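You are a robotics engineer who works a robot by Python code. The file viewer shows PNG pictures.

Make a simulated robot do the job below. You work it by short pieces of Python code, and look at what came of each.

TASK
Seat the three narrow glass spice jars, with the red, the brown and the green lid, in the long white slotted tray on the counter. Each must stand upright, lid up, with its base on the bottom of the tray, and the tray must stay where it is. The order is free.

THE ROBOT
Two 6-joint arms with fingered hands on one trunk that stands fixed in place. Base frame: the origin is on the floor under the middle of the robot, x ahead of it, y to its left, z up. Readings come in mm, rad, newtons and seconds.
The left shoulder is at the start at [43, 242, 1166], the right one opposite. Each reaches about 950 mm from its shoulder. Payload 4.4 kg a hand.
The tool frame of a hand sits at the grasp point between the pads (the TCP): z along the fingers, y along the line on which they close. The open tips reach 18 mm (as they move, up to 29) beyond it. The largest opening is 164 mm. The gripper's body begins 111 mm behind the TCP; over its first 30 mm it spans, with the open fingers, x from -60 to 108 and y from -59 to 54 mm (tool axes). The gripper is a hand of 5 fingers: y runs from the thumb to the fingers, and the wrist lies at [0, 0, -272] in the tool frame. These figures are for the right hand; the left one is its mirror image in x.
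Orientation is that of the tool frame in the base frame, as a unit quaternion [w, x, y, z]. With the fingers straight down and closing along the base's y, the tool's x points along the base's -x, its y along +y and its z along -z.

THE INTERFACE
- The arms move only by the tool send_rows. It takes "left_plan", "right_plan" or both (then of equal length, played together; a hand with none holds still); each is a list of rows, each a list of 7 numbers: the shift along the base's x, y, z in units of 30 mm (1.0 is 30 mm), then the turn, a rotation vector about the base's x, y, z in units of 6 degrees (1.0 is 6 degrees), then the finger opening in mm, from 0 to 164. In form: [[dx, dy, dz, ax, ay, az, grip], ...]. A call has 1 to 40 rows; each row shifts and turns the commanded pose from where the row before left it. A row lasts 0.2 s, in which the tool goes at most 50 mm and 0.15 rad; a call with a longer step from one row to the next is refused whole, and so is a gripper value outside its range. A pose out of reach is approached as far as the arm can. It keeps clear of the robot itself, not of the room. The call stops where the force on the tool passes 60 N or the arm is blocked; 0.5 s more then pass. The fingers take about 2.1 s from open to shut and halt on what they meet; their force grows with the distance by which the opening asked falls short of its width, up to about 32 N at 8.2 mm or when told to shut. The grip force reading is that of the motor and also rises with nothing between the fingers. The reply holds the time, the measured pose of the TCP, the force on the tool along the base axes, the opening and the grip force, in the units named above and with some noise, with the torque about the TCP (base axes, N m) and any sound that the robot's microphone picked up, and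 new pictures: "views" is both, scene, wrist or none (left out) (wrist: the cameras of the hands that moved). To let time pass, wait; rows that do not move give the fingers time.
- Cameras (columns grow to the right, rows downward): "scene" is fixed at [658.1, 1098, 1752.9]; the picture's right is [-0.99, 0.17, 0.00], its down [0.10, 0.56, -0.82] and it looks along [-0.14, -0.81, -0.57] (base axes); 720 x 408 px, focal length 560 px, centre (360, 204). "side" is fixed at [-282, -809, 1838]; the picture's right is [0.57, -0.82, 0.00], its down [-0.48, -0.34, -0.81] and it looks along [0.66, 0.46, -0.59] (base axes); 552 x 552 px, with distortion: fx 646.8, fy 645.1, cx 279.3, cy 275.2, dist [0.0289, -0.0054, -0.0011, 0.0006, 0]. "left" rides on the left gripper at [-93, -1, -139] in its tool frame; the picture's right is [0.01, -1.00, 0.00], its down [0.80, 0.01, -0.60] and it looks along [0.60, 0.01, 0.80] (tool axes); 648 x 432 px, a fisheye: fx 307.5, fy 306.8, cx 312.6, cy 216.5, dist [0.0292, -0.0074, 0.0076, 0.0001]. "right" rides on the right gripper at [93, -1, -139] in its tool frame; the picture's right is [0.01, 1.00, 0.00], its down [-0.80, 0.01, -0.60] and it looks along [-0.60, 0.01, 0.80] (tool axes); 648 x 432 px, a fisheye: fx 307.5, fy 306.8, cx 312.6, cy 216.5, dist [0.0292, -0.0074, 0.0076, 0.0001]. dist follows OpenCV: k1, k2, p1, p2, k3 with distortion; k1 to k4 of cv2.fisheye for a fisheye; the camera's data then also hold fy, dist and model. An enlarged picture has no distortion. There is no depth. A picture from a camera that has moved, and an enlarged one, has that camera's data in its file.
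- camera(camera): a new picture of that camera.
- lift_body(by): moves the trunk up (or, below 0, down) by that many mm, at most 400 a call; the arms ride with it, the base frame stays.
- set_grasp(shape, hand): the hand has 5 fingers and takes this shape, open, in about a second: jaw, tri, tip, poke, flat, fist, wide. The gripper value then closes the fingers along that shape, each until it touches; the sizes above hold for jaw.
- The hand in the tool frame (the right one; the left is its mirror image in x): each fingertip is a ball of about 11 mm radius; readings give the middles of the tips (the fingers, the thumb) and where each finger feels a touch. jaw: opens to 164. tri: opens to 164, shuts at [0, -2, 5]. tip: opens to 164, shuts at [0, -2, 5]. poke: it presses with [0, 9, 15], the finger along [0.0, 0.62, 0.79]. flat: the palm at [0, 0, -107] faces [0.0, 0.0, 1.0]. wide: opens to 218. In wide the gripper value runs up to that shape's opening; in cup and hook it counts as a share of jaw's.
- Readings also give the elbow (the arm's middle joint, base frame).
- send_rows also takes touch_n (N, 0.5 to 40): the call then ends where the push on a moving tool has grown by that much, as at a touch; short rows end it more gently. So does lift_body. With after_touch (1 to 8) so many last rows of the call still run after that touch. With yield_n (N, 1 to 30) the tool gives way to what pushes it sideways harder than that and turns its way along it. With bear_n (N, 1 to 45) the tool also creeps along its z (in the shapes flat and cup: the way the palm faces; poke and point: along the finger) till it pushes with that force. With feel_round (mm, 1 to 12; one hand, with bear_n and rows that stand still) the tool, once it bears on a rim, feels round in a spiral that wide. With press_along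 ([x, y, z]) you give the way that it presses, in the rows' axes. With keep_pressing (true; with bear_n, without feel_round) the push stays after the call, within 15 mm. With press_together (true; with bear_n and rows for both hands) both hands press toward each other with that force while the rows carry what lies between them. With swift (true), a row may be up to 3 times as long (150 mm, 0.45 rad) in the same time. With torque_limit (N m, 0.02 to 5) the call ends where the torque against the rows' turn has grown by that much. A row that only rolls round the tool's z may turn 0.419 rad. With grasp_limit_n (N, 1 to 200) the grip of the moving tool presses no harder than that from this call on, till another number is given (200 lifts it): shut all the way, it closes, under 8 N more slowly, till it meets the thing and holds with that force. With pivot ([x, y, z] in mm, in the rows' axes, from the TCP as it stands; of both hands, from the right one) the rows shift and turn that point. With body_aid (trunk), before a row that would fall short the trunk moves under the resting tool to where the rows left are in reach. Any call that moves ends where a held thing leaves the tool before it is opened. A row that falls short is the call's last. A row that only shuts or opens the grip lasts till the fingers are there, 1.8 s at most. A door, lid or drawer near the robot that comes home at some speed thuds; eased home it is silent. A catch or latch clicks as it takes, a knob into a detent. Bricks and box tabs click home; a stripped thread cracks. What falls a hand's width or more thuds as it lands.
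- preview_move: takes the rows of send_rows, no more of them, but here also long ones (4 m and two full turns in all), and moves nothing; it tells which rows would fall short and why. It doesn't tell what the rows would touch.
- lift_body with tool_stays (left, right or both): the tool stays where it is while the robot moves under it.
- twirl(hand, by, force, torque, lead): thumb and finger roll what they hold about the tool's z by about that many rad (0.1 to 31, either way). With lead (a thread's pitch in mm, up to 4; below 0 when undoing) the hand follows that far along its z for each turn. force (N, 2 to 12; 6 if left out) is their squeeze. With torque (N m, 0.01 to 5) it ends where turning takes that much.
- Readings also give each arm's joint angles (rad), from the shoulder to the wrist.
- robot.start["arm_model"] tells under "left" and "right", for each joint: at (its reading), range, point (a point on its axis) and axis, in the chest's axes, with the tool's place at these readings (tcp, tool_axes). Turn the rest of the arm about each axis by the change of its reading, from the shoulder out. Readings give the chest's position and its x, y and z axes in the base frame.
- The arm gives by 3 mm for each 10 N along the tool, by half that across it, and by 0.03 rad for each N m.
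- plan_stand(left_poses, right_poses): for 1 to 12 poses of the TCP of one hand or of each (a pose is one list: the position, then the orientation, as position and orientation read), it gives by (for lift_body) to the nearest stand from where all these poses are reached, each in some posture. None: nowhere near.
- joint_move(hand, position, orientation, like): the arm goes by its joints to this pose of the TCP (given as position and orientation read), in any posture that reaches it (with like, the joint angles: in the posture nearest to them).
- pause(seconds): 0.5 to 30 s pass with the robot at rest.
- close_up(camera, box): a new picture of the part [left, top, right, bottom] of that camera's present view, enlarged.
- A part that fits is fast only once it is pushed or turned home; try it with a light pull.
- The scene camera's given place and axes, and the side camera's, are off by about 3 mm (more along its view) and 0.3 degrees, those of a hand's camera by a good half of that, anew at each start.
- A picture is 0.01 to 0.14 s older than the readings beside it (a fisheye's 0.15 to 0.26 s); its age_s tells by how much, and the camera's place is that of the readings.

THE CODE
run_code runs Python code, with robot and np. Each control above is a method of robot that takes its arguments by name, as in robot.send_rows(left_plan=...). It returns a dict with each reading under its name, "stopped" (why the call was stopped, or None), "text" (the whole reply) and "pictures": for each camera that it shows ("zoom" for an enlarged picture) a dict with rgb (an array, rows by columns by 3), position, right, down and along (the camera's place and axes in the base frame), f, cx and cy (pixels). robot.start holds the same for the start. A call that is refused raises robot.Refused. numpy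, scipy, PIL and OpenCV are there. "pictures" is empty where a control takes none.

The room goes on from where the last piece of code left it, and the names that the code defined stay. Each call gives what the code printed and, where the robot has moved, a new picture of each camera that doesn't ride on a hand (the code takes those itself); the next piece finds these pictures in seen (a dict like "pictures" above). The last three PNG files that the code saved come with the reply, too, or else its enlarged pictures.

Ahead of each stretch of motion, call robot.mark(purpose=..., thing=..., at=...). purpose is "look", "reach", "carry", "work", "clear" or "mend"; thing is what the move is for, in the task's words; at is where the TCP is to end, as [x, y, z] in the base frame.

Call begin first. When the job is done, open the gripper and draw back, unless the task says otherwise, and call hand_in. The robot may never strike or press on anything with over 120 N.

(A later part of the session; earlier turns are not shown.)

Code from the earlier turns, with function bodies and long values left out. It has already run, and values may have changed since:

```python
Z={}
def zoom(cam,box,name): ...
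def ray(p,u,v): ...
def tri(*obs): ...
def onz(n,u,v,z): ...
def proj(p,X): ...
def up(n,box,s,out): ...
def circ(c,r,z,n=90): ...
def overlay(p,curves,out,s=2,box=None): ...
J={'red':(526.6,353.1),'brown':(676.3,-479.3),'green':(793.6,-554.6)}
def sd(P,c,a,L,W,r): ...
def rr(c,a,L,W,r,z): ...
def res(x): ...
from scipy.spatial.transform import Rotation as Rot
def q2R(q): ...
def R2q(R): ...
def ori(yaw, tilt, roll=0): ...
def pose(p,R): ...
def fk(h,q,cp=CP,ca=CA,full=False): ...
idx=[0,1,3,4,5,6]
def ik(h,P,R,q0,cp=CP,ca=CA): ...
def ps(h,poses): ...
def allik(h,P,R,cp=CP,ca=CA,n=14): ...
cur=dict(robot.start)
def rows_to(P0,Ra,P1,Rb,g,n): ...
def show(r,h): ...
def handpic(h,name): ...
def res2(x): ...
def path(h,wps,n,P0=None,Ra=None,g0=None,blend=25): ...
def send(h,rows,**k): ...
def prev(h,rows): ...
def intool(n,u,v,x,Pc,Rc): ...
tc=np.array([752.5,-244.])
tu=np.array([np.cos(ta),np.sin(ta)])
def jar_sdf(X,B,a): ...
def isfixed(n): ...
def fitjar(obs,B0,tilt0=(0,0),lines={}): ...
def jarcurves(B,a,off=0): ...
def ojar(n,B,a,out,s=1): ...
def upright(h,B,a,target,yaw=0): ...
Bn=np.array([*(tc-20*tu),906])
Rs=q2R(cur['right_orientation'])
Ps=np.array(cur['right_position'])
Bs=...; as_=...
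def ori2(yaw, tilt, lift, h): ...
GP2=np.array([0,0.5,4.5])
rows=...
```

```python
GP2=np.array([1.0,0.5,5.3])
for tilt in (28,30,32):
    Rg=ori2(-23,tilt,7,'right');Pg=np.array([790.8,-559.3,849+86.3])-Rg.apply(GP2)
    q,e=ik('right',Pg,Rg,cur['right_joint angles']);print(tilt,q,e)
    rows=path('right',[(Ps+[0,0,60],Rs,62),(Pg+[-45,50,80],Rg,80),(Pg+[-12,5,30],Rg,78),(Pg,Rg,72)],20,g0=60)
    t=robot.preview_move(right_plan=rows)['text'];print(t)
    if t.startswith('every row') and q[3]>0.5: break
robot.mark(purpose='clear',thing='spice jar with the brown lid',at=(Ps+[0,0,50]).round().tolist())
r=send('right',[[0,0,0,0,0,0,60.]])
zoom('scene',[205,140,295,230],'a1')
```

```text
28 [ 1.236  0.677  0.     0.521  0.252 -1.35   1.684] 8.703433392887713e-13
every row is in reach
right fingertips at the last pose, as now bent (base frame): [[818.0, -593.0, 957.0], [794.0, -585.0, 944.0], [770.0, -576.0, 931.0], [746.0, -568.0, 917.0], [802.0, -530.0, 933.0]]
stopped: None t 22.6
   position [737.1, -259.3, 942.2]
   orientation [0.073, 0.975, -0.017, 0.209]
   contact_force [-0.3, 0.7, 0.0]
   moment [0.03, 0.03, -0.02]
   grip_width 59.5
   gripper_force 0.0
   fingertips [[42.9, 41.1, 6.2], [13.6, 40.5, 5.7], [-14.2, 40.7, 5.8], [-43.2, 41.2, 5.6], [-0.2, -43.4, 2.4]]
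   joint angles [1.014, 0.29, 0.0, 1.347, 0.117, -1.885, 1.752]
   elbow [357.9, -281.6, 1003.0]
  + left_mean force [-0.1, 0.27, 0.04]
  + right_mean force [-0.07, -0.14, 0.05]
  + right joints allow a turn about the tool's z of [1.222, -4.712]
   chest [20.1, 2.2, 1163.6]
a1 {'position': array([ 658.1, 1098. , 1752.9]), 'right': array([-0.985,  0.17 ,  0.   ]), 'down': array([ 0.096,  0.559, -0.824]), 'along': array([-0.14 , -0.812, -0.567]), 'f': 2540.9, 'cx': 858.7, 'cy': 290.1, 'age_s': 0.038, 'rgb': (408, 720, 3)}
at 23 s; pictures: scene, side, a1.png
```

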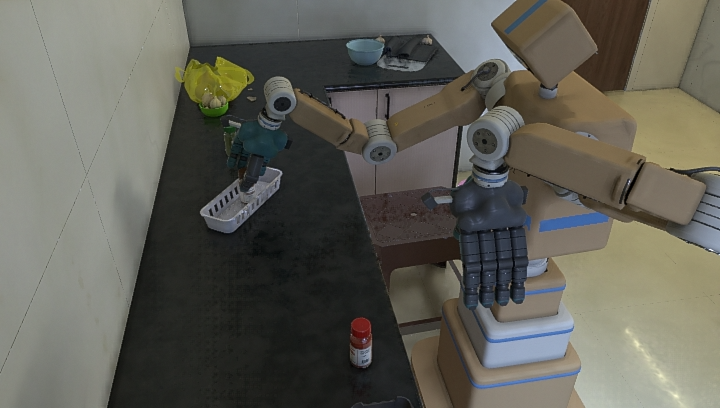

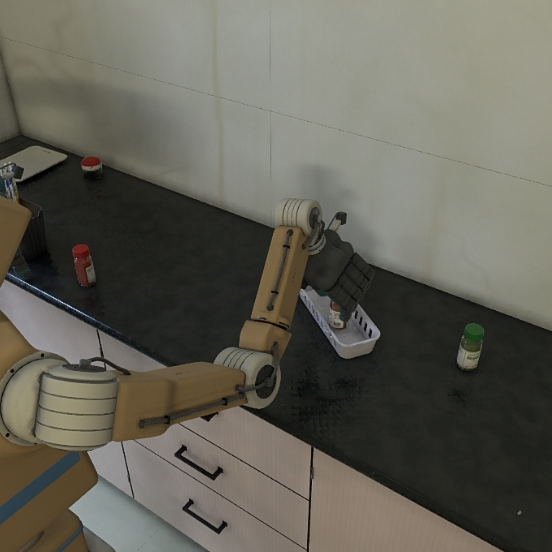

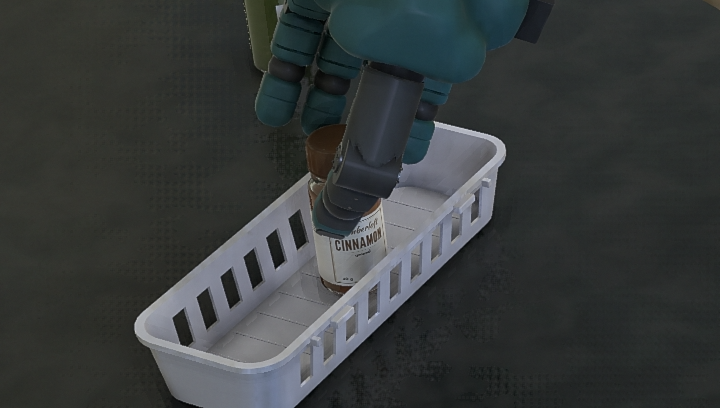

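```python
Pc=np.array(cur['right_position'])
rows=path('right',[(Pc+[0,0,62],Rs,62),(Pg+[-48,60,80],Rg,80),(Pg+[-14,6,38],Rg,78),(Pg,Rg,72)],22,g0=60)
prev('right',rows)
send('right',rows[:0]) if False else None
robot.mark(purpose='reach',thing='spice jar with the green lid',at=Pg.round().tolist())
r=send('right',rows)
p=zoom('right',[261,145,361,245],'g2z')
Rc=q2R(cur['right_orientation']);Pc=np.array(cur['right_position']);G=Pc+Rc.apply(GP2);print(G,Pg)
overlay(p,[circ(G,19.3,950),circ(G,21.3,849),circ(G,1,950)],'o1.png',s=1)
handpic('right','g2');zoom('scene',[190,100,310,240],'z')
```

```text
every row is in reach
right fingertips at the last pose, as now bent (base frame): [[811.0, -609.0, 959.0], [787.0, -600.0, 946.0], [763.0, -592.0, 933.0], [739.0, -583.0, 920.0], [807.0, -518.0, 932.0]]
stopped: None t 27.5
   position [790.8, -559.6, 939.7]
   orientation [0.103, 0.953, -0.177, 0.224]
   contact_force [0.4, 0.3, 0.4]
   moment [0.0, -0.05, -0.01]
   grip_width 72.4
   gripper_force 0.1
   fingertips [[43.2, 47.9, 6.6], [14.0, 47.6, 6.2], [-14.1, 47.8, 6.1], [-43.3, 48.5, 6.1], [0.3, -51.4, 3.9]]
   joint angles [1.23, 0.689, 0.0, 0.546, 0.271, -1.368, 1.679]
   elbow [369.7, -391.3, 1124.1]
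  + right joints allow a turn about the tool's z of [1.222, -4.538]
   chest [20.3, -1.4, 1164.8]
g2z {'position': array([ 815.6, -547.3, 1104.2]), 'right': array([-0.375, -0.919,  0.122]), 'down': array([-0.907,  0.391,  0.159]), 'along': array([-0.193, -0.051, -0.98 ]), 'f': 1944.3, 'cx': 334.2, 'cy': 465.0, 'age_s': 0.191, 'rgb': (648, 648, 3)}
[ 793.514 -561.809  935.566] [ 788.091 -557.054  939.418]
z {'position': array([ 658.1, 1098. , 1752.9]), 'right': array([-0.985,  0.17 ,  0.   ]), 'down': array([ 0.096,  0.559, -0.824]), 'along': array([-0.14 , -0.812, -0.567]), 'f': 1633.4, 'cx': 680.6, 'cy': 303.1, 'age_s': 0.044, 'rgb': (408, 720, 3)}
at 28 s; pictures: scene, side, o1.png, g2.png, z.png
```

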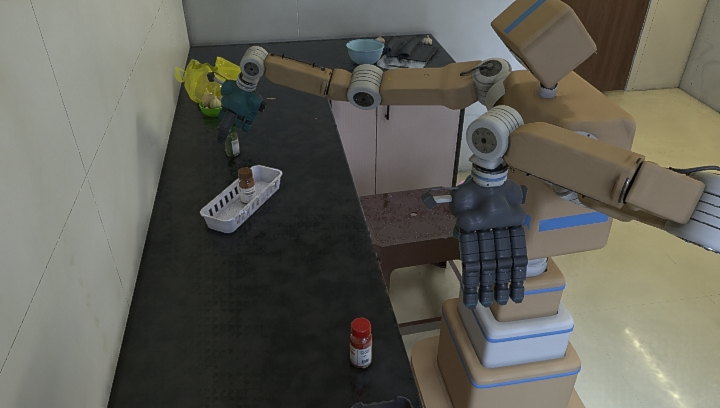

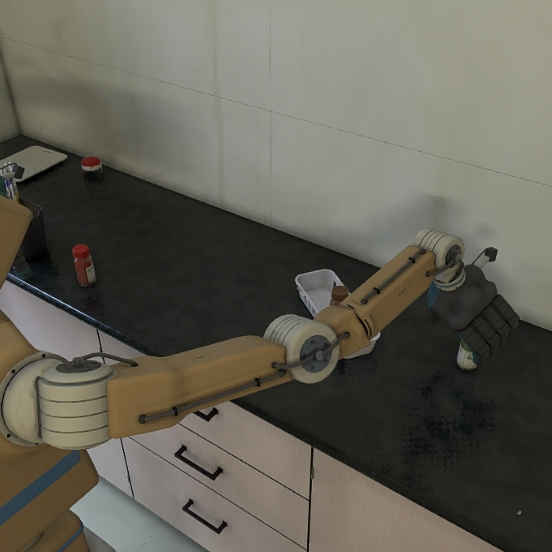

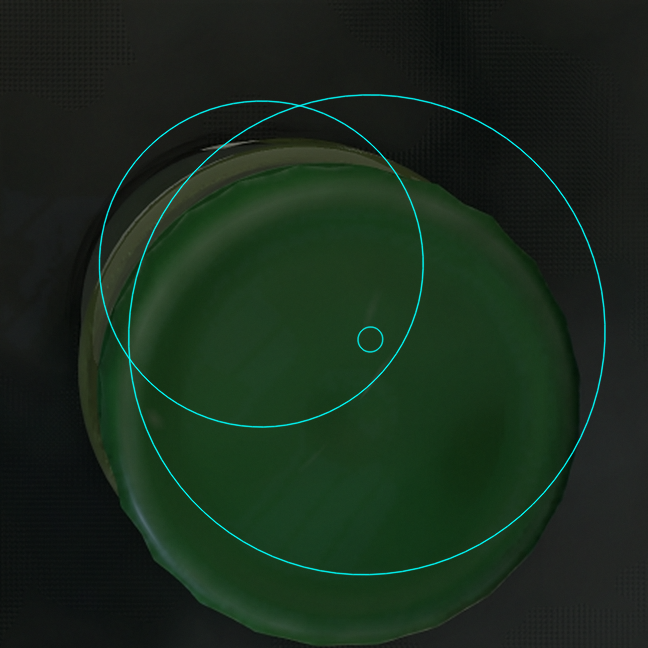

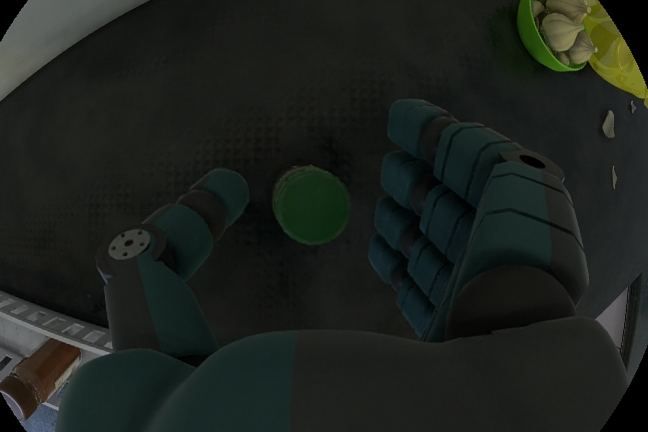

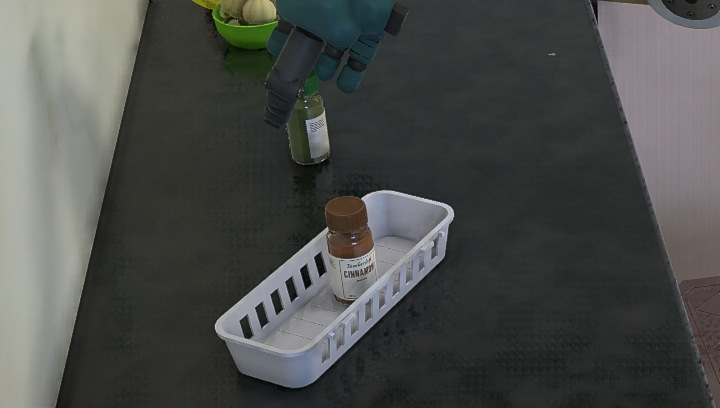

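```python
L=onz('g2z',340,404,950);print(L)
d=np.r_[L[:2]-G[:2],0]*0.9;print(d)
rows=[[*(d/2/30),0,0,0,62.],[*(d/2/30),0,0,0,52.],[0,0,0,0,0,0,20.]]
r=send('right',[[float(x) for x in w] for w in rows],grasp_limit_n=14)
handpic('right','g3');zoom('scene',[200,105,260,165],'z')
```

```text
[ 789.6 -557.6  950. ]
[-3.523  3.789  0.   ]
stopped: None t 30.3
   position [784.8, -553.0, 940.1]
   orientation [0.103, 0.953, -0.178, 0.222]
   contact_force [0.3, -0.4, -0.4]
   moment [0.01, 0.01, 0.01]
   grip_width 29.7
   gripper_force 13.8
   fingertips [[43.1, 24.7, 7.4], [13.5, 25.1, 7.4], [-14.7, 25.5, 7.6], [-43.0, 24.5, 6.7], [1.1, -29.8, 3.2]]
   joint angles [1.175, 0.689, 0.0, 0.66, 0.281, -1.426, 1.709]
   elbow [363.6, -397.1, 1106.1]
  + right_touch [None, [11.4, 18.5, 4.3], [-10.1, 17.1, 10.7], None, [2.2, -18.3, 2.1]]
  + right joints allow a turn about the tool's z of [1.222, -4.712]
   chest [20.4, -1.6, 1164.8]
z {'position': array([ 658.1, 1098. , 1752.9]), 'right': array([-0.985,  0.17 ,  0.   ]), 'down': array([ 0.096,  0.559, -0.824]), 'along': array([-0.14 , -0.812, -0.567]), 'f': 3811.3, 'cx': 1244.0, 'cy': 673.2, 'age_s': 0.023, 'rgb': (408, 720, 3)}
at 30 s; pictures: scene, side, g3.png, z.png
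```

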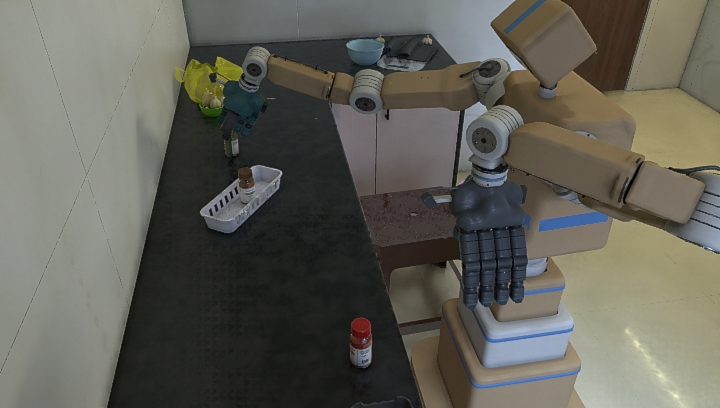

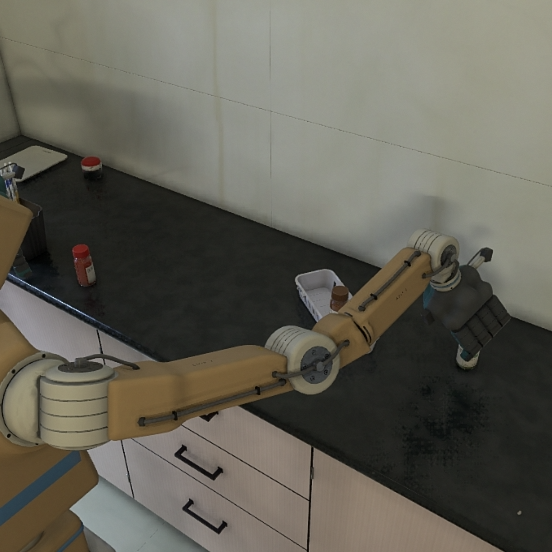

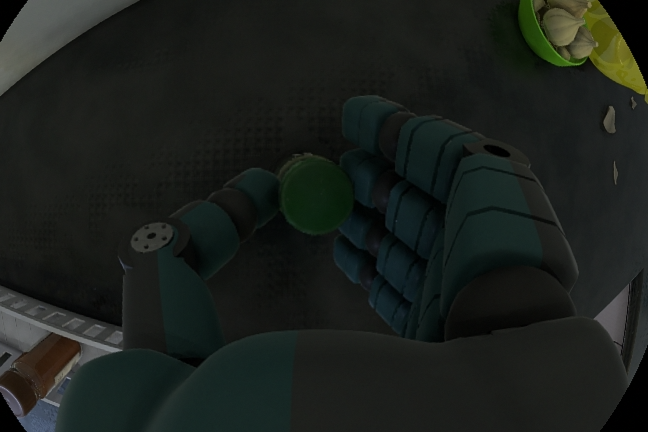

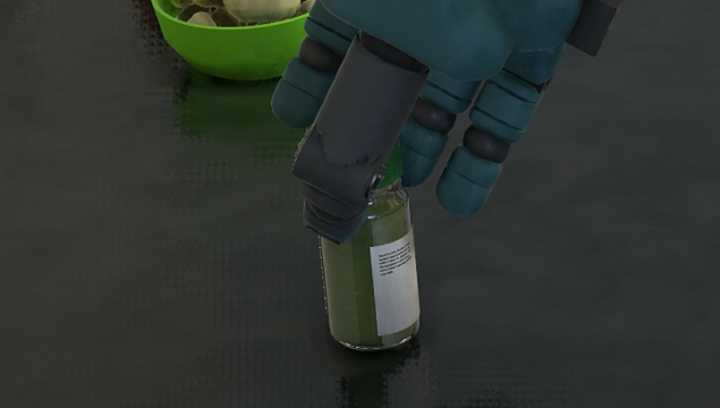

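```python
Pc=np.array(cur['right_position'])
for yaw in (0,10,20,30):
  for tilt in (24,28):
    Rp=ori2(yaw,tilt,7,'right');Pt=np.array([*(tc-84*tu),849+86.3])-Rp.apply(GP2)
    print(yaw,tilt,[ik('right',Pt+[0,0,z],Rp,cur['right_joint angles'])[0][[4,5,6]] for z in (3,35,75)])
Rp=ori2(12,28,7,'right');Pt=np.array([*(tc-84*tu),849+86.3])-Rp.apply(GP2)
rows=path('right',[(Pc+[0,0,45],Rg,20),(Pc+[-22,50,76],ori2(-15,28,7,'right'),20),(Pt+[8,-30,76],ori2(10,28,7,'right'),20),(Pt+[0,0,60],Rp,20)],16,blend=28)
prev('right',rows)
```

```text
0 24 [array([ 0.291, -1.922,  1.702]), array([ 0.315, -1.973,  1.708]), array([ 0.349, -2.007,  1.709])]
0 28 [array([ 0.29 , -1.878,  1.714]), array([ 0.317, -1.931,  1.722]), array([ 0.348, -1.99 ,  1.728])]
10 24 [array([ 0.411, -1.888,  1.562]), array([ 0.435, -1.937,  1.572]), array([ 0.462, -1.994,  1.579])]
10 28 [array([ 0.431, -1.835,  1.581]), array([ 0.458, -1.886,  1.593]), array([ 0.489, -1.945,  1.604])]
20 24 [array([ 0.529, -1.853,  1.414]), array([ 0.553, -1.902,  1.426]), array([ 0.58 , -1.958,  1.436])]
20 28 [array([ 0.567, -1.792,  1.434]), array([ 0.595, -1.842,  1.45 ]), array([ 0.625, -1.9  ,  1.464])]
30 24 [array([ 0.64 , -1.823,  1.252]), array([ 0.663, -1.871,  1.267]), array([ 0.688, -1.927,  1.28 ])]
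30 28 [array([ 0.695, -1.757,  1.271]), array([ 0.721, -1.805,  1.289]), array([ 0.749, -1.862,  1.306])]
every row is in reach
right fingertips at the last pose, as now bent (base frame): [[747.0, -328.0, 1016.0], [723.0, -335.0, 1003.0], [699.0, -341.0, 990.0], [674.0, -348.0, 976.0], [698.0, -284.0, 993.0]]
at 30 s; pictures: scene, side
```

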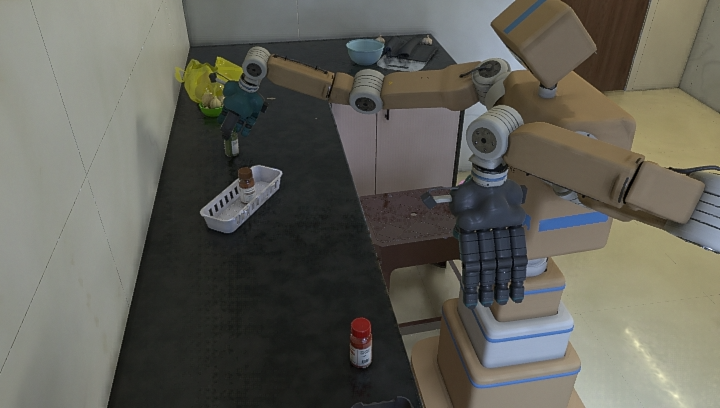

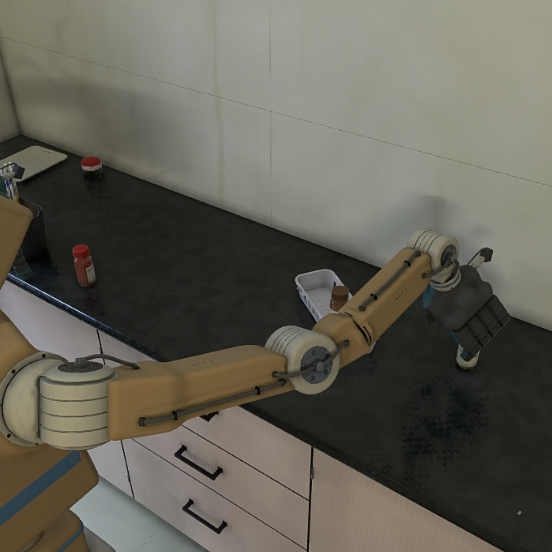

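```python
Rp=ori2(18,28,7,'right');Pt=np.array([*(tc-84*tu),849+86.3])-Rp.apply(GP2)
rows=path('right',[(Pc+[0,0,45],Rg,20),(Pc+[-22,50,78],ori2(-14,28,7,'right'),20),(Pt+[8,-30,78],ori2(15,28,7,'right'),20),(Pt+[0,0,62],Rp,20)],17,blend=28)
robot.mark(purpose='carry',thing='spice jar with the green lid',at=(Pt+[0,0,3]).round().tolist())
r=send('right',rows)
zoom('scene',[230,125,290,185],'a1');zoom('right',[261,140,371,250],'a2');zoom('side',[325,285,385,345],'a3')
Rc=q2R(cur['right_orientation']);Pc=np.array(cur['right_position']);G=Pc+Rc.apply(GP2)
for n in ['a1','a2','a3']: ojar(n,G-[0,0,86.3],np.array([0,0,1.]),'o'+n+'.png')
print(G-[0,0,86.3],tc-84*tu)
```

```text
stopped: None t 34.6
   position [703.4, -313.1, 1001.3]
   orientation [0.02, 0.954, 0.163, 0.25]
   contact_force [0.0, 0.5, -1.7]
   moment [0.0, 0.03, -0.02]
   grip_width 29.7
   gripper_force 14.3
   fingertips [[43.1, 24.7, 7.4], [13.5, 25.1, 7.4], [-14.7, 25.5, 7.6], [-43.0, 24.5, 6.7], [1.1, -29.8, 3.2]]
   joint angles [0.932, 0.59, 0.0, 1.567, 0.604, -1.897, 1.511]
   elbow [333.4, -387.7, 1019.8]
  + right_touch [None, [10.9, 18.4, 4.5], [-9.6, 17.2, 8.4], None, [1.9, -19.2, 2.0]]
  + right joints allow a turn about the tool's z of [1.396, -4.363]
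   chest [19.1, 2.4, 1164.0]
a1 {'position': array([ 658.1, 1098. , 1752.9]), 'right': array([-0.985,  0.17 ,  0.   ]), 'down': array([ 0.096,  0.559, -0.824]), 'along': array([-0.14 , -0.812, -0.567]), 'f': 3811.3, 'cx': 1040.0, 'cy': 537.2, 'age_s': 0.016, 'rgb': (408, 720, 3)}
a2 {'position': array([ 711.9, -287.6, 1166.1]), 'right': array([ 0.311, -0.942,  0.126]), 'down': array([-0.945, -0.292,  0.149]), 'along': array([-0.103, -0.166, -0.981]), 'f': 1760.2, 'cx': 303.4, 'cy': 452.4, 'age_s': 0.196, 'rgb': (648, 648, 3)}
a3 {'position': array([-282., -809., 1838.]), 'right': array([ 0.573, -0.82 ,  0.   ]), 'down': array([-0.483, -0.338, -0.808]), 'along': array([ 0.662,  0.463, -0.59 ]), 'f': 5936.4, 'cx': -418.4, 'cy': -90.2, 'age_s': 0.02, 'rgb': (552, 552, 3)}
[ 706.936 -313.022  910.898] [ 705.71  -313.762]
at 35 s; pictures: scene, side, oa1.png, oa2.png, oa3.png
```

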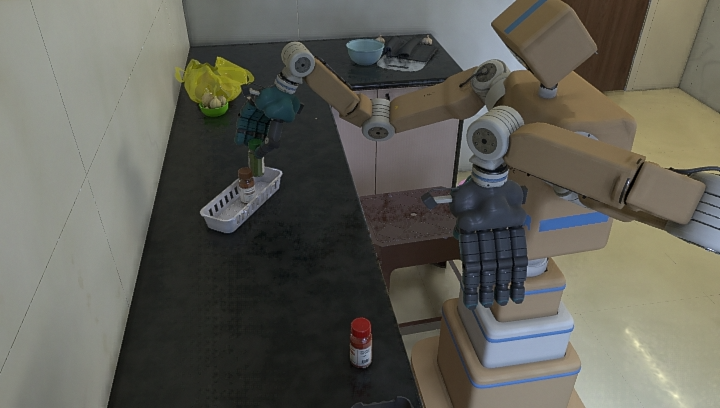

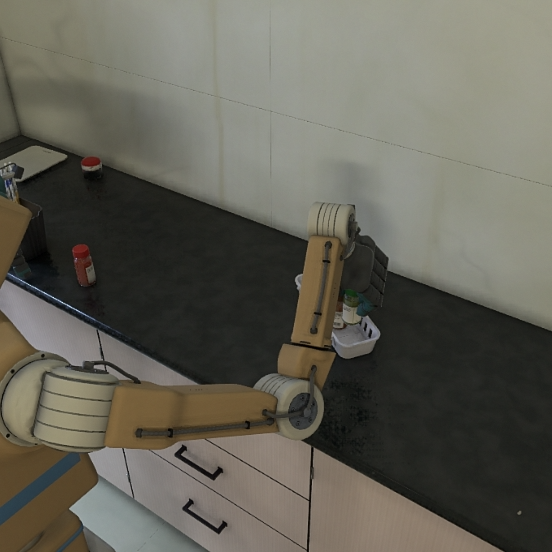

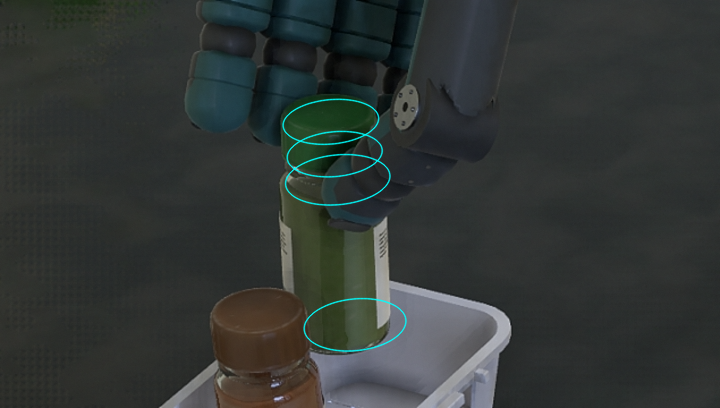

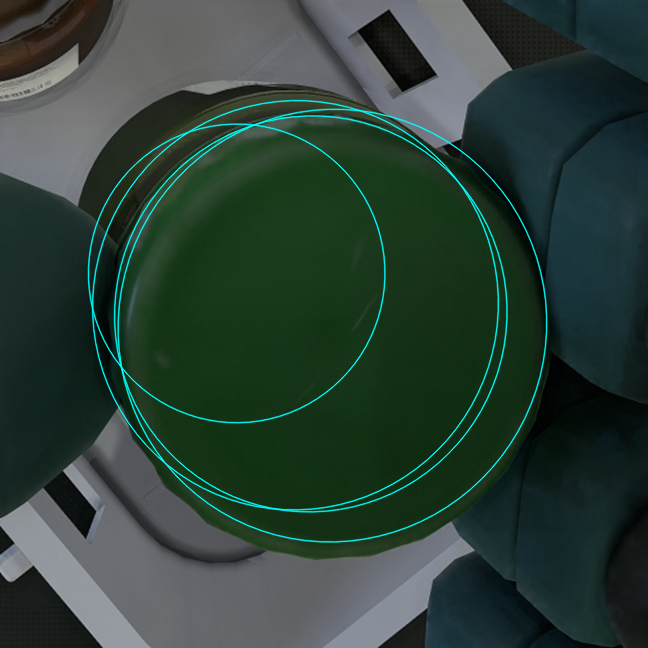

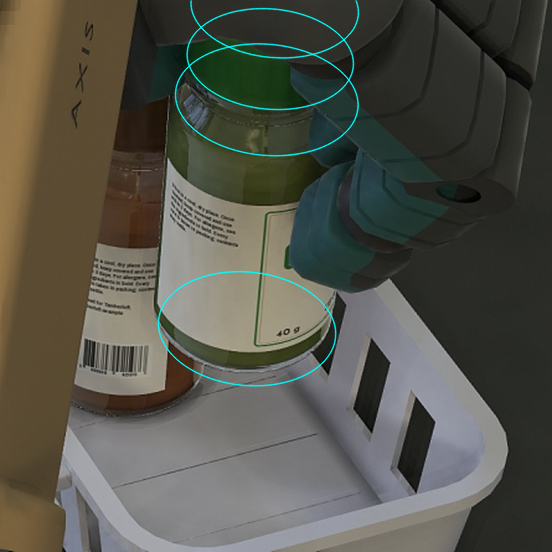

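```python
B,a=fitjar({'a1':[(279,215),(283,280),(388,235),(390,320),(345,355),(281,130),(325,95)],
 'a2':[(330,559),(160,478),(455,521),(547,340),(79,205),(130,122),(225,81),(310,88)],
 'a3':[(166,130),(156,310),(245,373),(180,350),(310,355),(333,310)]},[712,-310,911],(-.06,-.02))
Pn,Rn=upright('right',B,a,[*(tc-84*tu),852.3]);print(Pn,Rn.inv().apply([0,0,1]))
rows=path('right',[(Pn+[0,0,40],Rn,20),(Pn+[0,0,9],Rn,20)],7,blend=12)
print(np.array(rows))
```

```text
base [ 712.9 -309.5  912.2] top [ 706.2 -313.2 1013.9] axis [-0.066 -0.037  0.997] tilt 4.3 res [ 1.8  1.6 -0.3 -0.7  0.1  1.3  0.2  1.   0.7  1.1 -0.1 -0.1 -1.1 -0.8 -0.3  1.2  0.6  0.4  0.7  0.1 -0.5]
[ 702.094 -314.087  941.881] [ 0.403  0.134 -0.905]
[[-0.008 -0.006 -0.118 -0.064  0.115 -0.    20.   ]
 [-0.015 -0.011 -0.219 -0.118  0.213 -0.    20.   ]
 [-0.014 -0.01  -0.292 -0.151  0.272  0.    20.   ]
 [-0.007 -0.005 -0.332 -0.017  0.03  -0.    20.   ]
 [-0.    -0.    -0.325  0.     0.     0.    20.   ]
 [ 0.     0.    -0.256  0.     0.     0.    20.   ]
 [ 0.     0.    -0.138  0.     0.     0.    20.   ]]
at 35 s; pictures: none, as the robot has not moved
```

```python
r=send('right',rows)
if not r['stopped']:
    r=send('right',[[0,0,-2/30,0,0,0,20]]*8,touch_n=2.5)
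zoom('scene',[205,135,305,235],'a1');zoom('side',[310,280,390,360],'a3');handpic('right','g5')
```

```text
stopped: None t 36.3
   position [703.1, -315.4, 949.8]
   orientation [0.035, 0.961, 0.17, 0.215]
   contact_force [-0.4, 0.4, -1.2]
   moment [0.02, 0.01, -0.01]
   grip_width 29.7
   gripper_force 13.4
   fingertips [[42.8, 23.5, 8.0], [13.5, 25.1, 7.4], [-13.5, 24.9, 6.8], [-43.1, 24.5, 7.8], [1.1, -29.8, 3.2]]
   joint angles [0.892, 0.527, 0.0, 1.515, 0.508, -1.887, 1.445]
   elbow [329.9, -371.3, 995.8]
  + right_touch [None, [10.7, 17.5, 4.4], [-10.2, 15.7, 9.2], None, [2.5, -18.9, 1.9]]
  + right joints allow a turn about the tool's z of [1.571, -4.363]
   chest [19.2, 2.4, 1164.0]
stopped: stopped in row 7 (right hand): the force on the tool changed by as much as was asked; the commanded pose now lies on the row's line, as far along as the tool got t 38.2
   position [701.9, -315.3, 942.0]
   orientation [0.035, 0.961, 0.17, 0.215]
   contact_force [1.4, 1.1, -0.8]
   moment [0.03, 0.0, -0.02]
   grip_width 30.5
   gripper_force 14.0
   fingertips [[43.1, 23.7, 5.7], [13.7, 23.4, 6.4], [-14.2, 24.0, 6.2], [-43.1, 24.1, 6.4], [1.1, -29.8, 3.2]]
   joint angles [0.878, 0.518, 0.0, 1.517, 0.497, -1.874, 1.443]
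   elbow [326.3, -372.7, 991.2]
  + right_touch [None, [10.9, 16.8, 3.9], [-10.3, 16.0, 9.2], None, [1.3, -18.9, 1.9]]
  + right joints allow a turn about the tool's z of [1.571, -4.363]
  + stopped in row 7 (right hand) the force on the tool changed by as much as was asked; the commanded pose now lies on the row's line, as far along as the tool got
   chest [19.0, 2.5, 1164.0]
a1 {'position': array([ 658.1, 1098. , 1752.9]), 'right': array([-0.985,  0.17 ,  0.   ]), 'down': array([ 0.096,  0.559, -0.824]), 'along': array([-0.14 , -0.812, -0.567]), 'f': 2286.8, 'cx': 788.4, 'cy': 281.5, 'age_s': 0.042, 'rgb': (408, 720, 3)}
a3 {'position': array([-282., -809., 1838.]), 'right': array([ 0.573, -0.82 ,  0.   ]), 'down': array([-0.483, -0.338, -0.808]), 'along': array([ 0.662,  0.463, -0.59 ]), 'f': 4452.3, 'cx': -210.1, 'cy': -33.1, 'age_s': 0.046, 'rgb': (552, 552, 3)}
at 38 s; pictures: scene, side, a1.png, a3.png, g5.png
```

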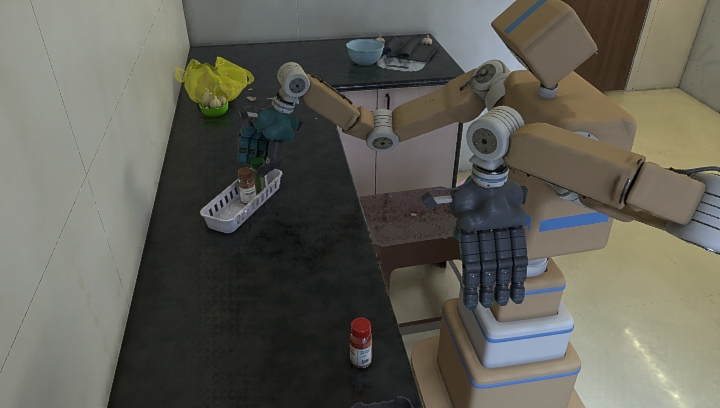

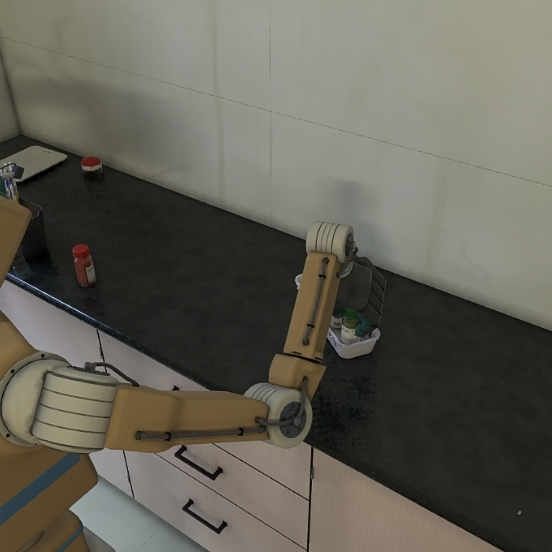

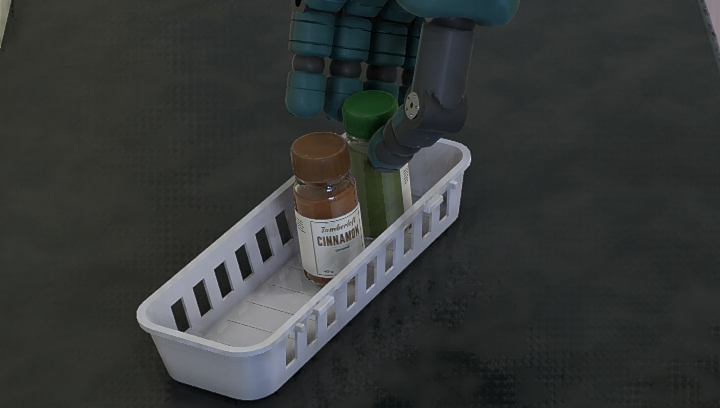

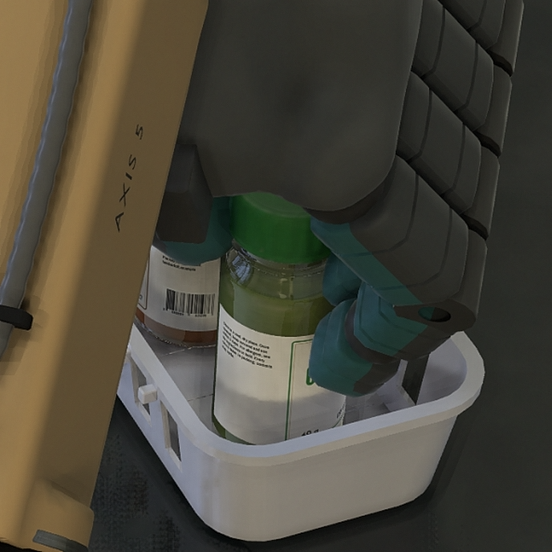

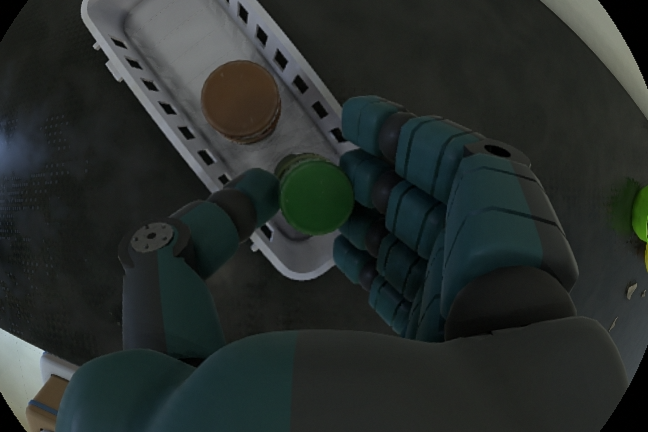

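```python
GPs={'right':np.array([1.2,0.5,5.5]),'left':np.array([-1.2,0.5,5.5])}
def seat(h,xy,yaw,zb=849,tilt=24):
    R=ori2(yaw,tilt,7.5,h);return np.array([*xy,zb+86.2])-R.apply(GPs[h]),R
print(ori2(0,24,7.5,'left').inv().apply([0,0,1]))
qL=np.array([0.5,0.8,0,1.9,0.5,-1.8,2.0]);qR=np.array(cur['right_joint angles'])
def chk(h,xy,yaw,zs=(0,70),tilt=24):
    P,R=seat(h,xy,yaw,tilt=tilt);o=[]
    for z in zs:
        q,e=ik(h,P+[0,0,z],R,qL if h=='left' else qR);o.append((q[idx].round(2).tolist(),round(e,1)))
    return o,ps(h,[pose(P+[0,0,z],R) for z in zs])
for yaw in (-40,-20,0,20): print('red L',yaw,chk('left',J['red'],yaw))
for xy in [(620,0),(660,0),(700,0),(660,-50),(700,-30),(690,40)]:
    for yaw in (-45,-25): print(xy,'L',yaw,chk('left',xy,yaw))
    for yaw in (0,25): print(xy,'R',yaw,chk('right',xy,yaw))
for yaw in (-40,-30,-20): print('tray R',yaw,chk('right',tc+78*tu,yaw))
```

```text
[-0.403  0.131 -0.906]
red L -40 ([([0.43, 1.08, 2.04, 1.23, -1.68, 1.44], np.float64(0.0)), ([0.58, 1.17, 2.02, 1.37, -1.75, 1.5], np.float64(0.0))], 0.0)
red L -20 ([([0.47, 0.95, 2.13, 1.0, -1.86, 1.8], np.float64(0.0)), ([0.63, 1.05, 2.1, 1.16, -1.93, 1.87], np.float64(0.0))], 0.0)
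red L 0 ([([0.5, 0.83, 2.17, 0.8, -2.01, 2.07], np.float64(14.4)), ([0.62, 1.01, 2.16, 1.05, -2.01, 2.18], np.float64(23.8))], 200.0)
red L 20 ([([0.47, 0.84, 2.17, 0.75, -2.01, 2.36], np.float64(51.1)), ([0.59, 1.05, 2.18, 1.02, -2.01, 2.5], np.float64(60.1))], 200.0)
(620, 0) L -45 ([([0.89, -0.19, 1.67, 0.01, -2.01, 1.13], np.float64(10.8)), ([1.02, -0.11, 1.61, 0.15, -2.01, 1.22], np.float64(44.0))], None)
(620, 0) L -25 ([([0.89, -0.32, 1.66, -0.28, -2.01, 1.36], np.float64(5.8)), ([0.98, -0.31, 1.66, -0.29, -2.01, 1.39], np.float64(42.8))], None)
(620, 0) R 0 ([([0.95, -0.4, 1.54, -0.53, -2.01, 1.74], np.float64(3.8)), ([1.02, -0.4, 1.56, -0.56, -2.01, 1.73], np.float64(40.7))], None)
(620, 0) R 25 ([([0.89, -0.32, 1.66, -0.28, -2.01, 1.37], np.float64(5.7)), ([0.98, -0.31, 1.66, -0.28, -2.01, 1.39], np.float64(42.7))], None)
(660, 0) L -45 ([([0.98, -0.12, 1.52, 0.11, -1.95, 1.17], np.float64(0.0)), ([1.12, -0.05, 1.47, 0.21, -2.01, 1.24], np.float64(14.5))], 100.0)
(660, 0) L -25 ([([0.99, -0.22, 1.5, -0.15, -1.96, 1.44], np.float64(0.0)), ([1.13, -0.16, 1.46, -0.06, -2.01, 1.5], np.float64(19.1))], None)
(660, 0) R 0 ([([1.05, -0.29, 1.38, -0.38, -1.96, 1.83], np.float64(0.0)), ([1.19, -0.25, 1.32, -0.31, -2.01, 1.87], np.float64(22.8))], None)
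(660, 0) R 25 ([([0.99, -0.22, 1.5, -0.15, -1.95, 1.44], np.float64(0.0)), ([1.13, -0.16, 1.46, -0.06, -2.01, 1.5], np.float64(18.9))], None)
(700, 0) L -45 ([([1.07, -0.06, 1.33, 0.17, -1.85, 1.18], np.float64(0.0)), ([1.2, -0.01, 1.31, 0.25, -1.94, 1.24], np.float64(0.0))], 0.0)
(700, 0) L -25 ([([1.08, -0.15, 1.32, -0.06, -1.86, 1.48], np.float64(0.0)), ([1.21, -0.09, 1.3, 0.02, -1.96, 1.53], np.float64(0.0))], 0.0)
(700, 0) R 0 ([([1.15, -0.22, 1.19, -0.27, -1.87, 1.9], np.float64(0.0)), ([1.29, -0.16, 1.16, -0.19, -1.98, 1.92], np.float64(0.0))], None)
(700, 0) R 25 ([([1.08, -0.15, 1.32, -0.06, -1.86, 1.48], np.float64(0.0)), ([1.22, -0.09, 1.3, 0.02, -1.96, 1.53], np.float64(0.0))], 0.0)
(660, -50) L -45 ([([1.03, -0.21, 1.43, 0.03, -1.9, 1.2], np.float64(0.0)), ([1.17, -0.15, 1.41, 0.12, -2.01, 1.27], np.float64(0.5))], None)
(660, -50) L -25 ([([1.04, -0.3, 1.4, -0.21, -1.9, 1.49], np.float64(0.0)), ([1.19, -0.24, 1.37, -0.11, -2.01, 1.55], np.float64(3.3))], None)
(660, -50) R 0 ([([1.0, -0.21, 1.49, -0.33, -2.01, 1.77], np.float64(0.5)), ([1.11, -0.18, 1.44, -0.3, -2.01, 1.79], np.float64(35.8))], None)
(660, -50) R 25 ([([0.95, -0.12, 1.59, -0.06, -2.0, 1.41], np.float64(0.0)), ([1.07, -0.06, 1.53, 0.03, -2.01, 1.47], np.float64(30.9))], 100.0)
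(700, -30) L -45 ([([1.1, -0.11, 1.28, 0.13, -1.82, 1.21], np.float64(0.0)), ([1.23, -0.06, 1.26, 0.21, -1.91, 1.26], np.float64(0.0))], 0.0)
(700, -30) L -25 ([([1.11, -0.19, 1.26, -0.09, -1.83, 1.52], np.float64(0.0)), ([1.25, -0.14, 1.24, -0.01, -1.93, 1.56], np.float64(0.0))], 0.0)
(700, -30) R 0 ([([1.11, -0.18, 1.26, -0.25, -1.9, 1.86], np.float64(0.0)), ([1.25, -0.12, 1.23, -0.17, -2.01, 1.87], np.float64(1.1))], 0.0)
(700, -30) R 25 ([([1.05, -0.1, 1.38, -0.02, -1.88, 1.46], np.float64(0.0)), ([1.18, -0.04, 1.36, 0.06, -1.99, 1.5], np.float64(0.0))], 0.0)
(690, 40) L -45 ([([1.01, 0.0, 1.44, 0.23, -1.9, 1.16], np.float64(0.0)), ([1.15, 0.06, 1.42, 0.31, -2.0, 1.22], np.float64(0.0))], 0.0)
(690, 40) L -25 ([([1.01, -0.09, 1.44, -0.02, -1.92, 1.44], np.float64(0.0)), ([1.15, -0.03, 1.41, 0.06, -2.01, 1.49], np.float64(6.1))], 100.0)
(690, 40) R 0 ([([1.19, -0.28, 1.12, -0.3, -1.85, 1.95], np.float64(0.0)), ([1.33, -0.23, 1.1, -0.22, -1.96, 1.97], np.float64(0.0))], None)
(690, 40) R 25 ([([1.1, -0.23, 1.28, -0.12, -1.84, 1.52], np.float64(0.0)), ([1.24, -0.17, 1.26, -0.03, -1.95, 1.56], np.float64(0.0))], None)
tray R -40 ([([1.6, 0.1, 0.18, -0.12, -1.5, 2.49], np.float64(7.2)), ([1.7, 0.13, 0.18, -0.1, -1.58, 2.45], np.float64(9.7))], None)
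tray R -30 ([([1.45, 0.11, 0.5, -0.12, -1.61, 2.29], np.float64(0.0)), ([1.58, 0.14, 0.42, -0.08, -1.67, 2.27], np.float64(0.0))], None)
tray R -20 ([([1.34, 0.12, 0.72, -0.08, -1.66, 2.1], np.float64(0.0)), ([1.46, 0.15, 0.68, -0.05, -1.74, 2.08], np.float64(0.0))], None)
at 38 s; pictures: scene, side
```

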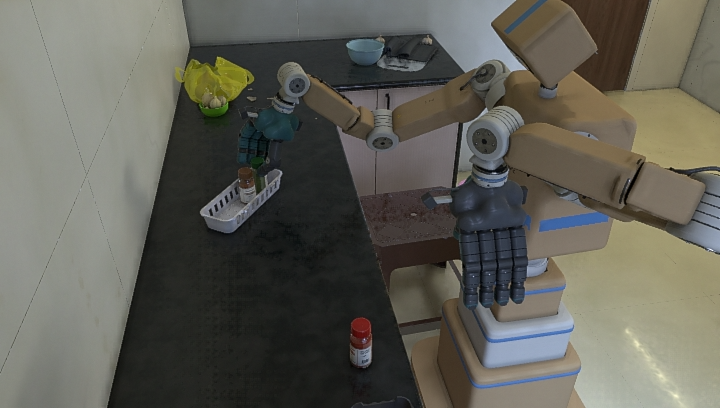

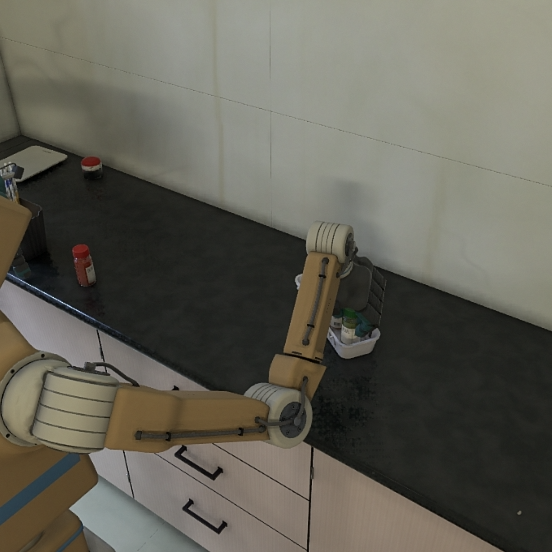

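```python
qL=np.array([0.6,1.2,0,2.0,-1.79,1.8,-1.59])
for yaw in (-50,-40,-30): print('red L',yaw,chk('left',J['red'],yaw,zs=(0,100)))
qL=np.array([1.1,0,0,1.3,-2.7,1.8,-2.1])
for xy in [(700,0),(695,-15),(690,15)]:
    for yaw in (-55,-62,-70): print(xy,'L',yaw,chk('left',xy,yaw,zs=(0,60)))
Pr,Rr=seat('left',J['red'],-40)
Ppre=Pr+[-25,15,85]
qa=np.array(cur['left_joint angles']);qb,e=ik('left',Ppre,Rr,[0.6,1.2,0,2.0,-1.79,1.8,-1.59]);print(Ppre,qb,e)
for t in np.linspace(0,1,6):
    P,O,pts=fk('left',qa+(qb-qa)*t,full=True);print(round(t,1),P.round(0),O[:,2].round(2),pts[3].round(0))
rows=path('left',[(Ppre+[-60,0,40],ori2(-30,18,5,'left'),100),(Ppre,Rr,90)],14,g0=164);prev('left',rows)
# right: later path
Pc=np.array(cur['right_position']);Rc=q2R(cur['right_orientation'])
P2,R2=seat('right',(700,0),25);P3,R3=seat('right',tc+78*tu,-20,zb=852)
rows=path('right',[(Pc+[0,0,62],Rc,60),(P2+[0,-60,70],R2,72),(P2,R2,72),(P2+[0,0,70],R2,72),(P3+[0,0,70],R3,72),(P3,R3,72)],36,blend=10);prev('right',rows)
print('utensil top',[tri_ for tri_ in [(lambda o,d:(o+d*(y-o[1])/d[1]).round(0))(*ray(Z['d3'],45,130)) for y in (550,600,650)]])
```

```text
red L -50 ([([0.43, 1.1, 1.98, -1.82, 1.64, -1.91], np.float64(0.0)), ([0.64, 1.21, 1.93, -1.65, 1.76, -1.84], np.float64(0.0))], 0.0)
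red L -40 ([([0.43, 1.08, 2.04, -1.91, 1.68, -1.7], np.float64(0.0)), ([0.65, 1.19, 1.99, -1.73, 1.79, -1.63], np.float64(0.0))], 0.0)
red L -30 ([([0.45, 1.03, 2.09, -2.02, 1.75, -1.51], np.float64(0.0)), ([0.67, 1.15, 2.04, -1.82, 1.87, -1.43], np.float64(0.0))], 0.0)
(700, 0) L -55 ([([1.08, -0.02, 1.3, -2.85, 1.84, -2.11], np.float64(0.0)), ([1.19, 0.03, 1.28, -2.79, 1.92, -2.06], np.float64(0.0))], 0.0)
(700, 0) L -62 ([([1.09, 0.01, 1.27, -2.77, 1.83, -2.22], np.float64(0.0)), ([1.2, 0.06, 1.25, -2.71, 1.91, -2.17], np.float64(0.0))], 0.0)
(700, 0) L -70 ([([1.11, 0.05, 1.21, -2.69, 1.83, -2.35], np.float64(0.0)), ([1.22, 0.08, 1.19, -2.63, 1.9, -2.3], np.float64(0.0))], 0.0)
(695, -15) L -55 ([([1.08, -0.04, 1.3, -2.86, 1.84, -2.1], np.float64(3.3)), ([1.19, -0.0, 1.29, -2.81, 1.92, -2.05], np.float64(0.0))], 0.0)
(695, -15) L -62 ([([1.09, -0.02, 1.27, -2.8, 1.84, -2.2], np.float64(0.0)), ([1.2, 0.02, 1.25, -2.74, 1.91, -2.15], np.float64(0.0))], 0.0)
(695, -15) L -70 ([([1.11, 0.01, 1.22, -2.72, 1.83, -2.33], np.float64(0.0)), ([1.22, 0.05, 1.2, -2.65, 1.9, -2.28], np.float64(0.0))], 0.0)
(690, 15) L -55 ([([1.04, 0.0, 1.37, -2.84, 1.88, -2.11], np.float64(0.0)), ([1.15, 0.05, 1.36, -2.77, 1.96, -2.06], np.float64(0.0))], 0.0)
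(690, 15) L -62 ([([1.05, 0.03, 1.34, -2.76, 1.87, -2.22], np.float64(0.0)), ([1.17, 0.07, 1.32, -2.69, 1.95, -2.16], np.float64(0.0))], 0.0)
(690, 15) L -70 ([([1.08, 0.06, 1.29, -2.68, 1.87, -2.34], np.float64(0.0)), ([1.18, 0.1, 1.27, -2.61, 1.94, -2.29], np.float64(0.0))], 0.0)
[ 498.347  369.409 1024.632] [ 0.492  1.391  0.     2.057 -1.609  1.587 -1.634] 1.6686768198373e-13
0.0 [ 294.  335. 1068.] [ 0.  0. -1.] [  62.  565. 1310.]
0.2 [ 339.  340. 1064.] [ 0.1  -0.05 -0.99] [  80.  577. 1276.]
0.4 [ 382.  346. 1059.] [ 0.19 -0.09 -0.98] [  98.  584. 1241.]
0.6 [ 424.  353. 1051.] [ 0.26 -0.13 -0.96] [ 115.  587. 1204.]
0.8 [ 462.  361. 1040.] [ 0.33 -0.15 -0.93] [ 131.  585. 1167.]
1.0 [ 498.  369. 1025.] [ 0.39 -0.17 -0.91] [ 146.  579. 1130.]
every row is in reach
left fingertips at the last pose, as now bent (base frame): [[584.0, 414.0, 1051.0], [564.0, 432.0, 1039.0], [546.0, 450.0, 1028.0], [526.0, 468.0, 1016.0], [433.0, 297.0, 1011.0]]
right hand would fall short: row 10, 11, 13 (row 10: joint 5 at its end (1 is at the shoulder); short by 25.0 mm and 0.017 rad; another posture of the arm reaches the last pose; with body_aid the robot looks for a place from which the rows are in reach)
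right fingertips at the last pose, as now bent (base frame): [[824.0, -212.0, 957.0], [799.0, -204.0, 945.0], [774.0, -197.0, 934.0], [749.0, -189.0, 922.0], [804.0, -150.0, 935.0]]
utensil top [array([ 532.,  550., 1113.]), array([ 562.,  600., 1086.]), array([ 592.,  650., 1059.])]
at 38 s; pictures: scene, side
```

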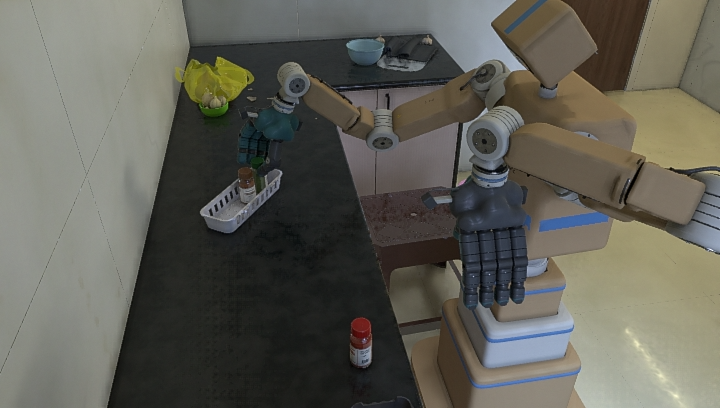

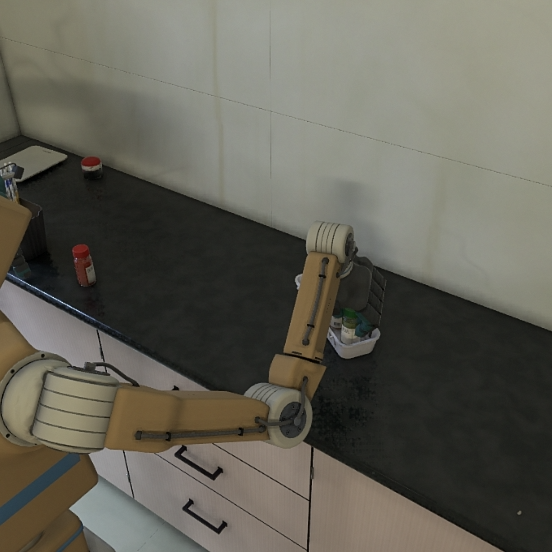

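```python
robot.mark(purpose='clear',thing='spice jar with the green lid',at=(Pc+[-8,-6,70]).round().tolist())
r=send('right',[[0,0,0,0,0,0,56.]])
Pc=np.array(cur['right_position']);Rc=q2R(cur['right_orientation'])
rowsR=path('right',[(Pc+[0,0,40],Rc,56),(Pc+[-8,-4,72],ori2(18,30,7,'right'),66)],7,g0=56,blend=12)
prev('right',rowsR)
r=send('right',rowsR)
zoom('scene',[195,140,295,240],'z')
Pr,Rr=seat('left',(524,351.5),-40)
rowsL=path('left',[(Pr+[-85,15,120],ori2(-30,18,5,'left'),105),(Pr+[-14,9,50],Rr,84),(Pr,Rr,76)],19,g0=164);prev('left',rowsL)
```

```text
stopped: None t 39.5
   position [702.5, -313.5, 940.8]
   orientation [0.034, 0.961, 0.17, 0.216]
   contact_force [0.6, -0.3, -0.3]
   moment [-0.01, -0.05, 0.02]
   grip_width 54.9
   gripper_force 0.0
   fingertips [[43.0, 39.0, 7.0], [14.4, 38.4, 7.4], [-14.3, 38.9, 6.8], [-42.8, 38.9, 6.6], [-0.4, -40.5, 2.3]]
   joint angles [0.876, 0.517, 0.0, 1.517, 0.497, -1.873, 1.443]
   elbow [326.9, -372.1, 990.9]
  + left_mean force [0.19, -0.09, 0.07]
  + right_mean force [0.22, -0.05, 0.39]
  + right joints allow a turn about the tool's z of [1.571, -4.363]
   chest [18.9, 2.5, 1164.1]
every row is in reach
right fingertips at the last pose, as now bent (base frame): [[743.0, -341.0, 1033.0], [720.0, -351.0, 1019.0], [697.0, -360.0, 1005.0], [674.0, -369.0, 991.0], [682.0, -280.0, 1006.0]]
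stopped: None t 41.4
   position [692.0, -318.3, 1014.6]
   orientation [0.018, 0.95, 0.164, 0.263]
   contact_force [-0.1, 0.3, -0.8]
   moment [-0.03, 0.02, 0.02]
   grip_width 64.7
   gripper_force 0.1
   fingertips [[43.0, 44.2, 6.5], [13.8, 43.8, 6.1], [-13.5, 43.3, 5.4], [-43.2, 43.5, 5.7], [0.4, -45.5, 3.3]]
   joint angles [0.916, 0.632, 0.0, 1.621, 0.654, -1.899, 1.538]
   elbow [328.6, -403.7, 1021.8]
  + right joints allow a turn about the tool's z of [1.396, -4.538]
   chest [18.7, 2.3, 1164.1]
z {'position': array([ 658.1, 1098. , 1752.9]), 'right': array([-0.985,  0.17 ,  0.   ]), 'down': array([ 0.096,  0.559, -0.824]), 'along': array([-0.14 , -0.812, -0.567]), 'f': 2286.8, 'cx': 829.2, 'cy': 261.1, 'age_s': 0.037, 'rgb': (408, 720, 3)}
left hand would fall short: row 16, 17, 18 (row 16: joint 2 at its end (1 is at the shoulder); short by 9.0 mm and 0.0 rad; another posture of the arm reaches the last pose; with body_aid the robot looks for a place from which the rows are in reach)
left fingertips at the last pose, as now bent (base frame): [[606.0, 398.0, 965.0], [587.0, 416.0, 954.0], [568.0, 433.0, 942.0], [549.0, 452.0, 931.0], [455.0, 281.0, 926.0]]
at 41 s; pictures: scene, side, z.png
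```

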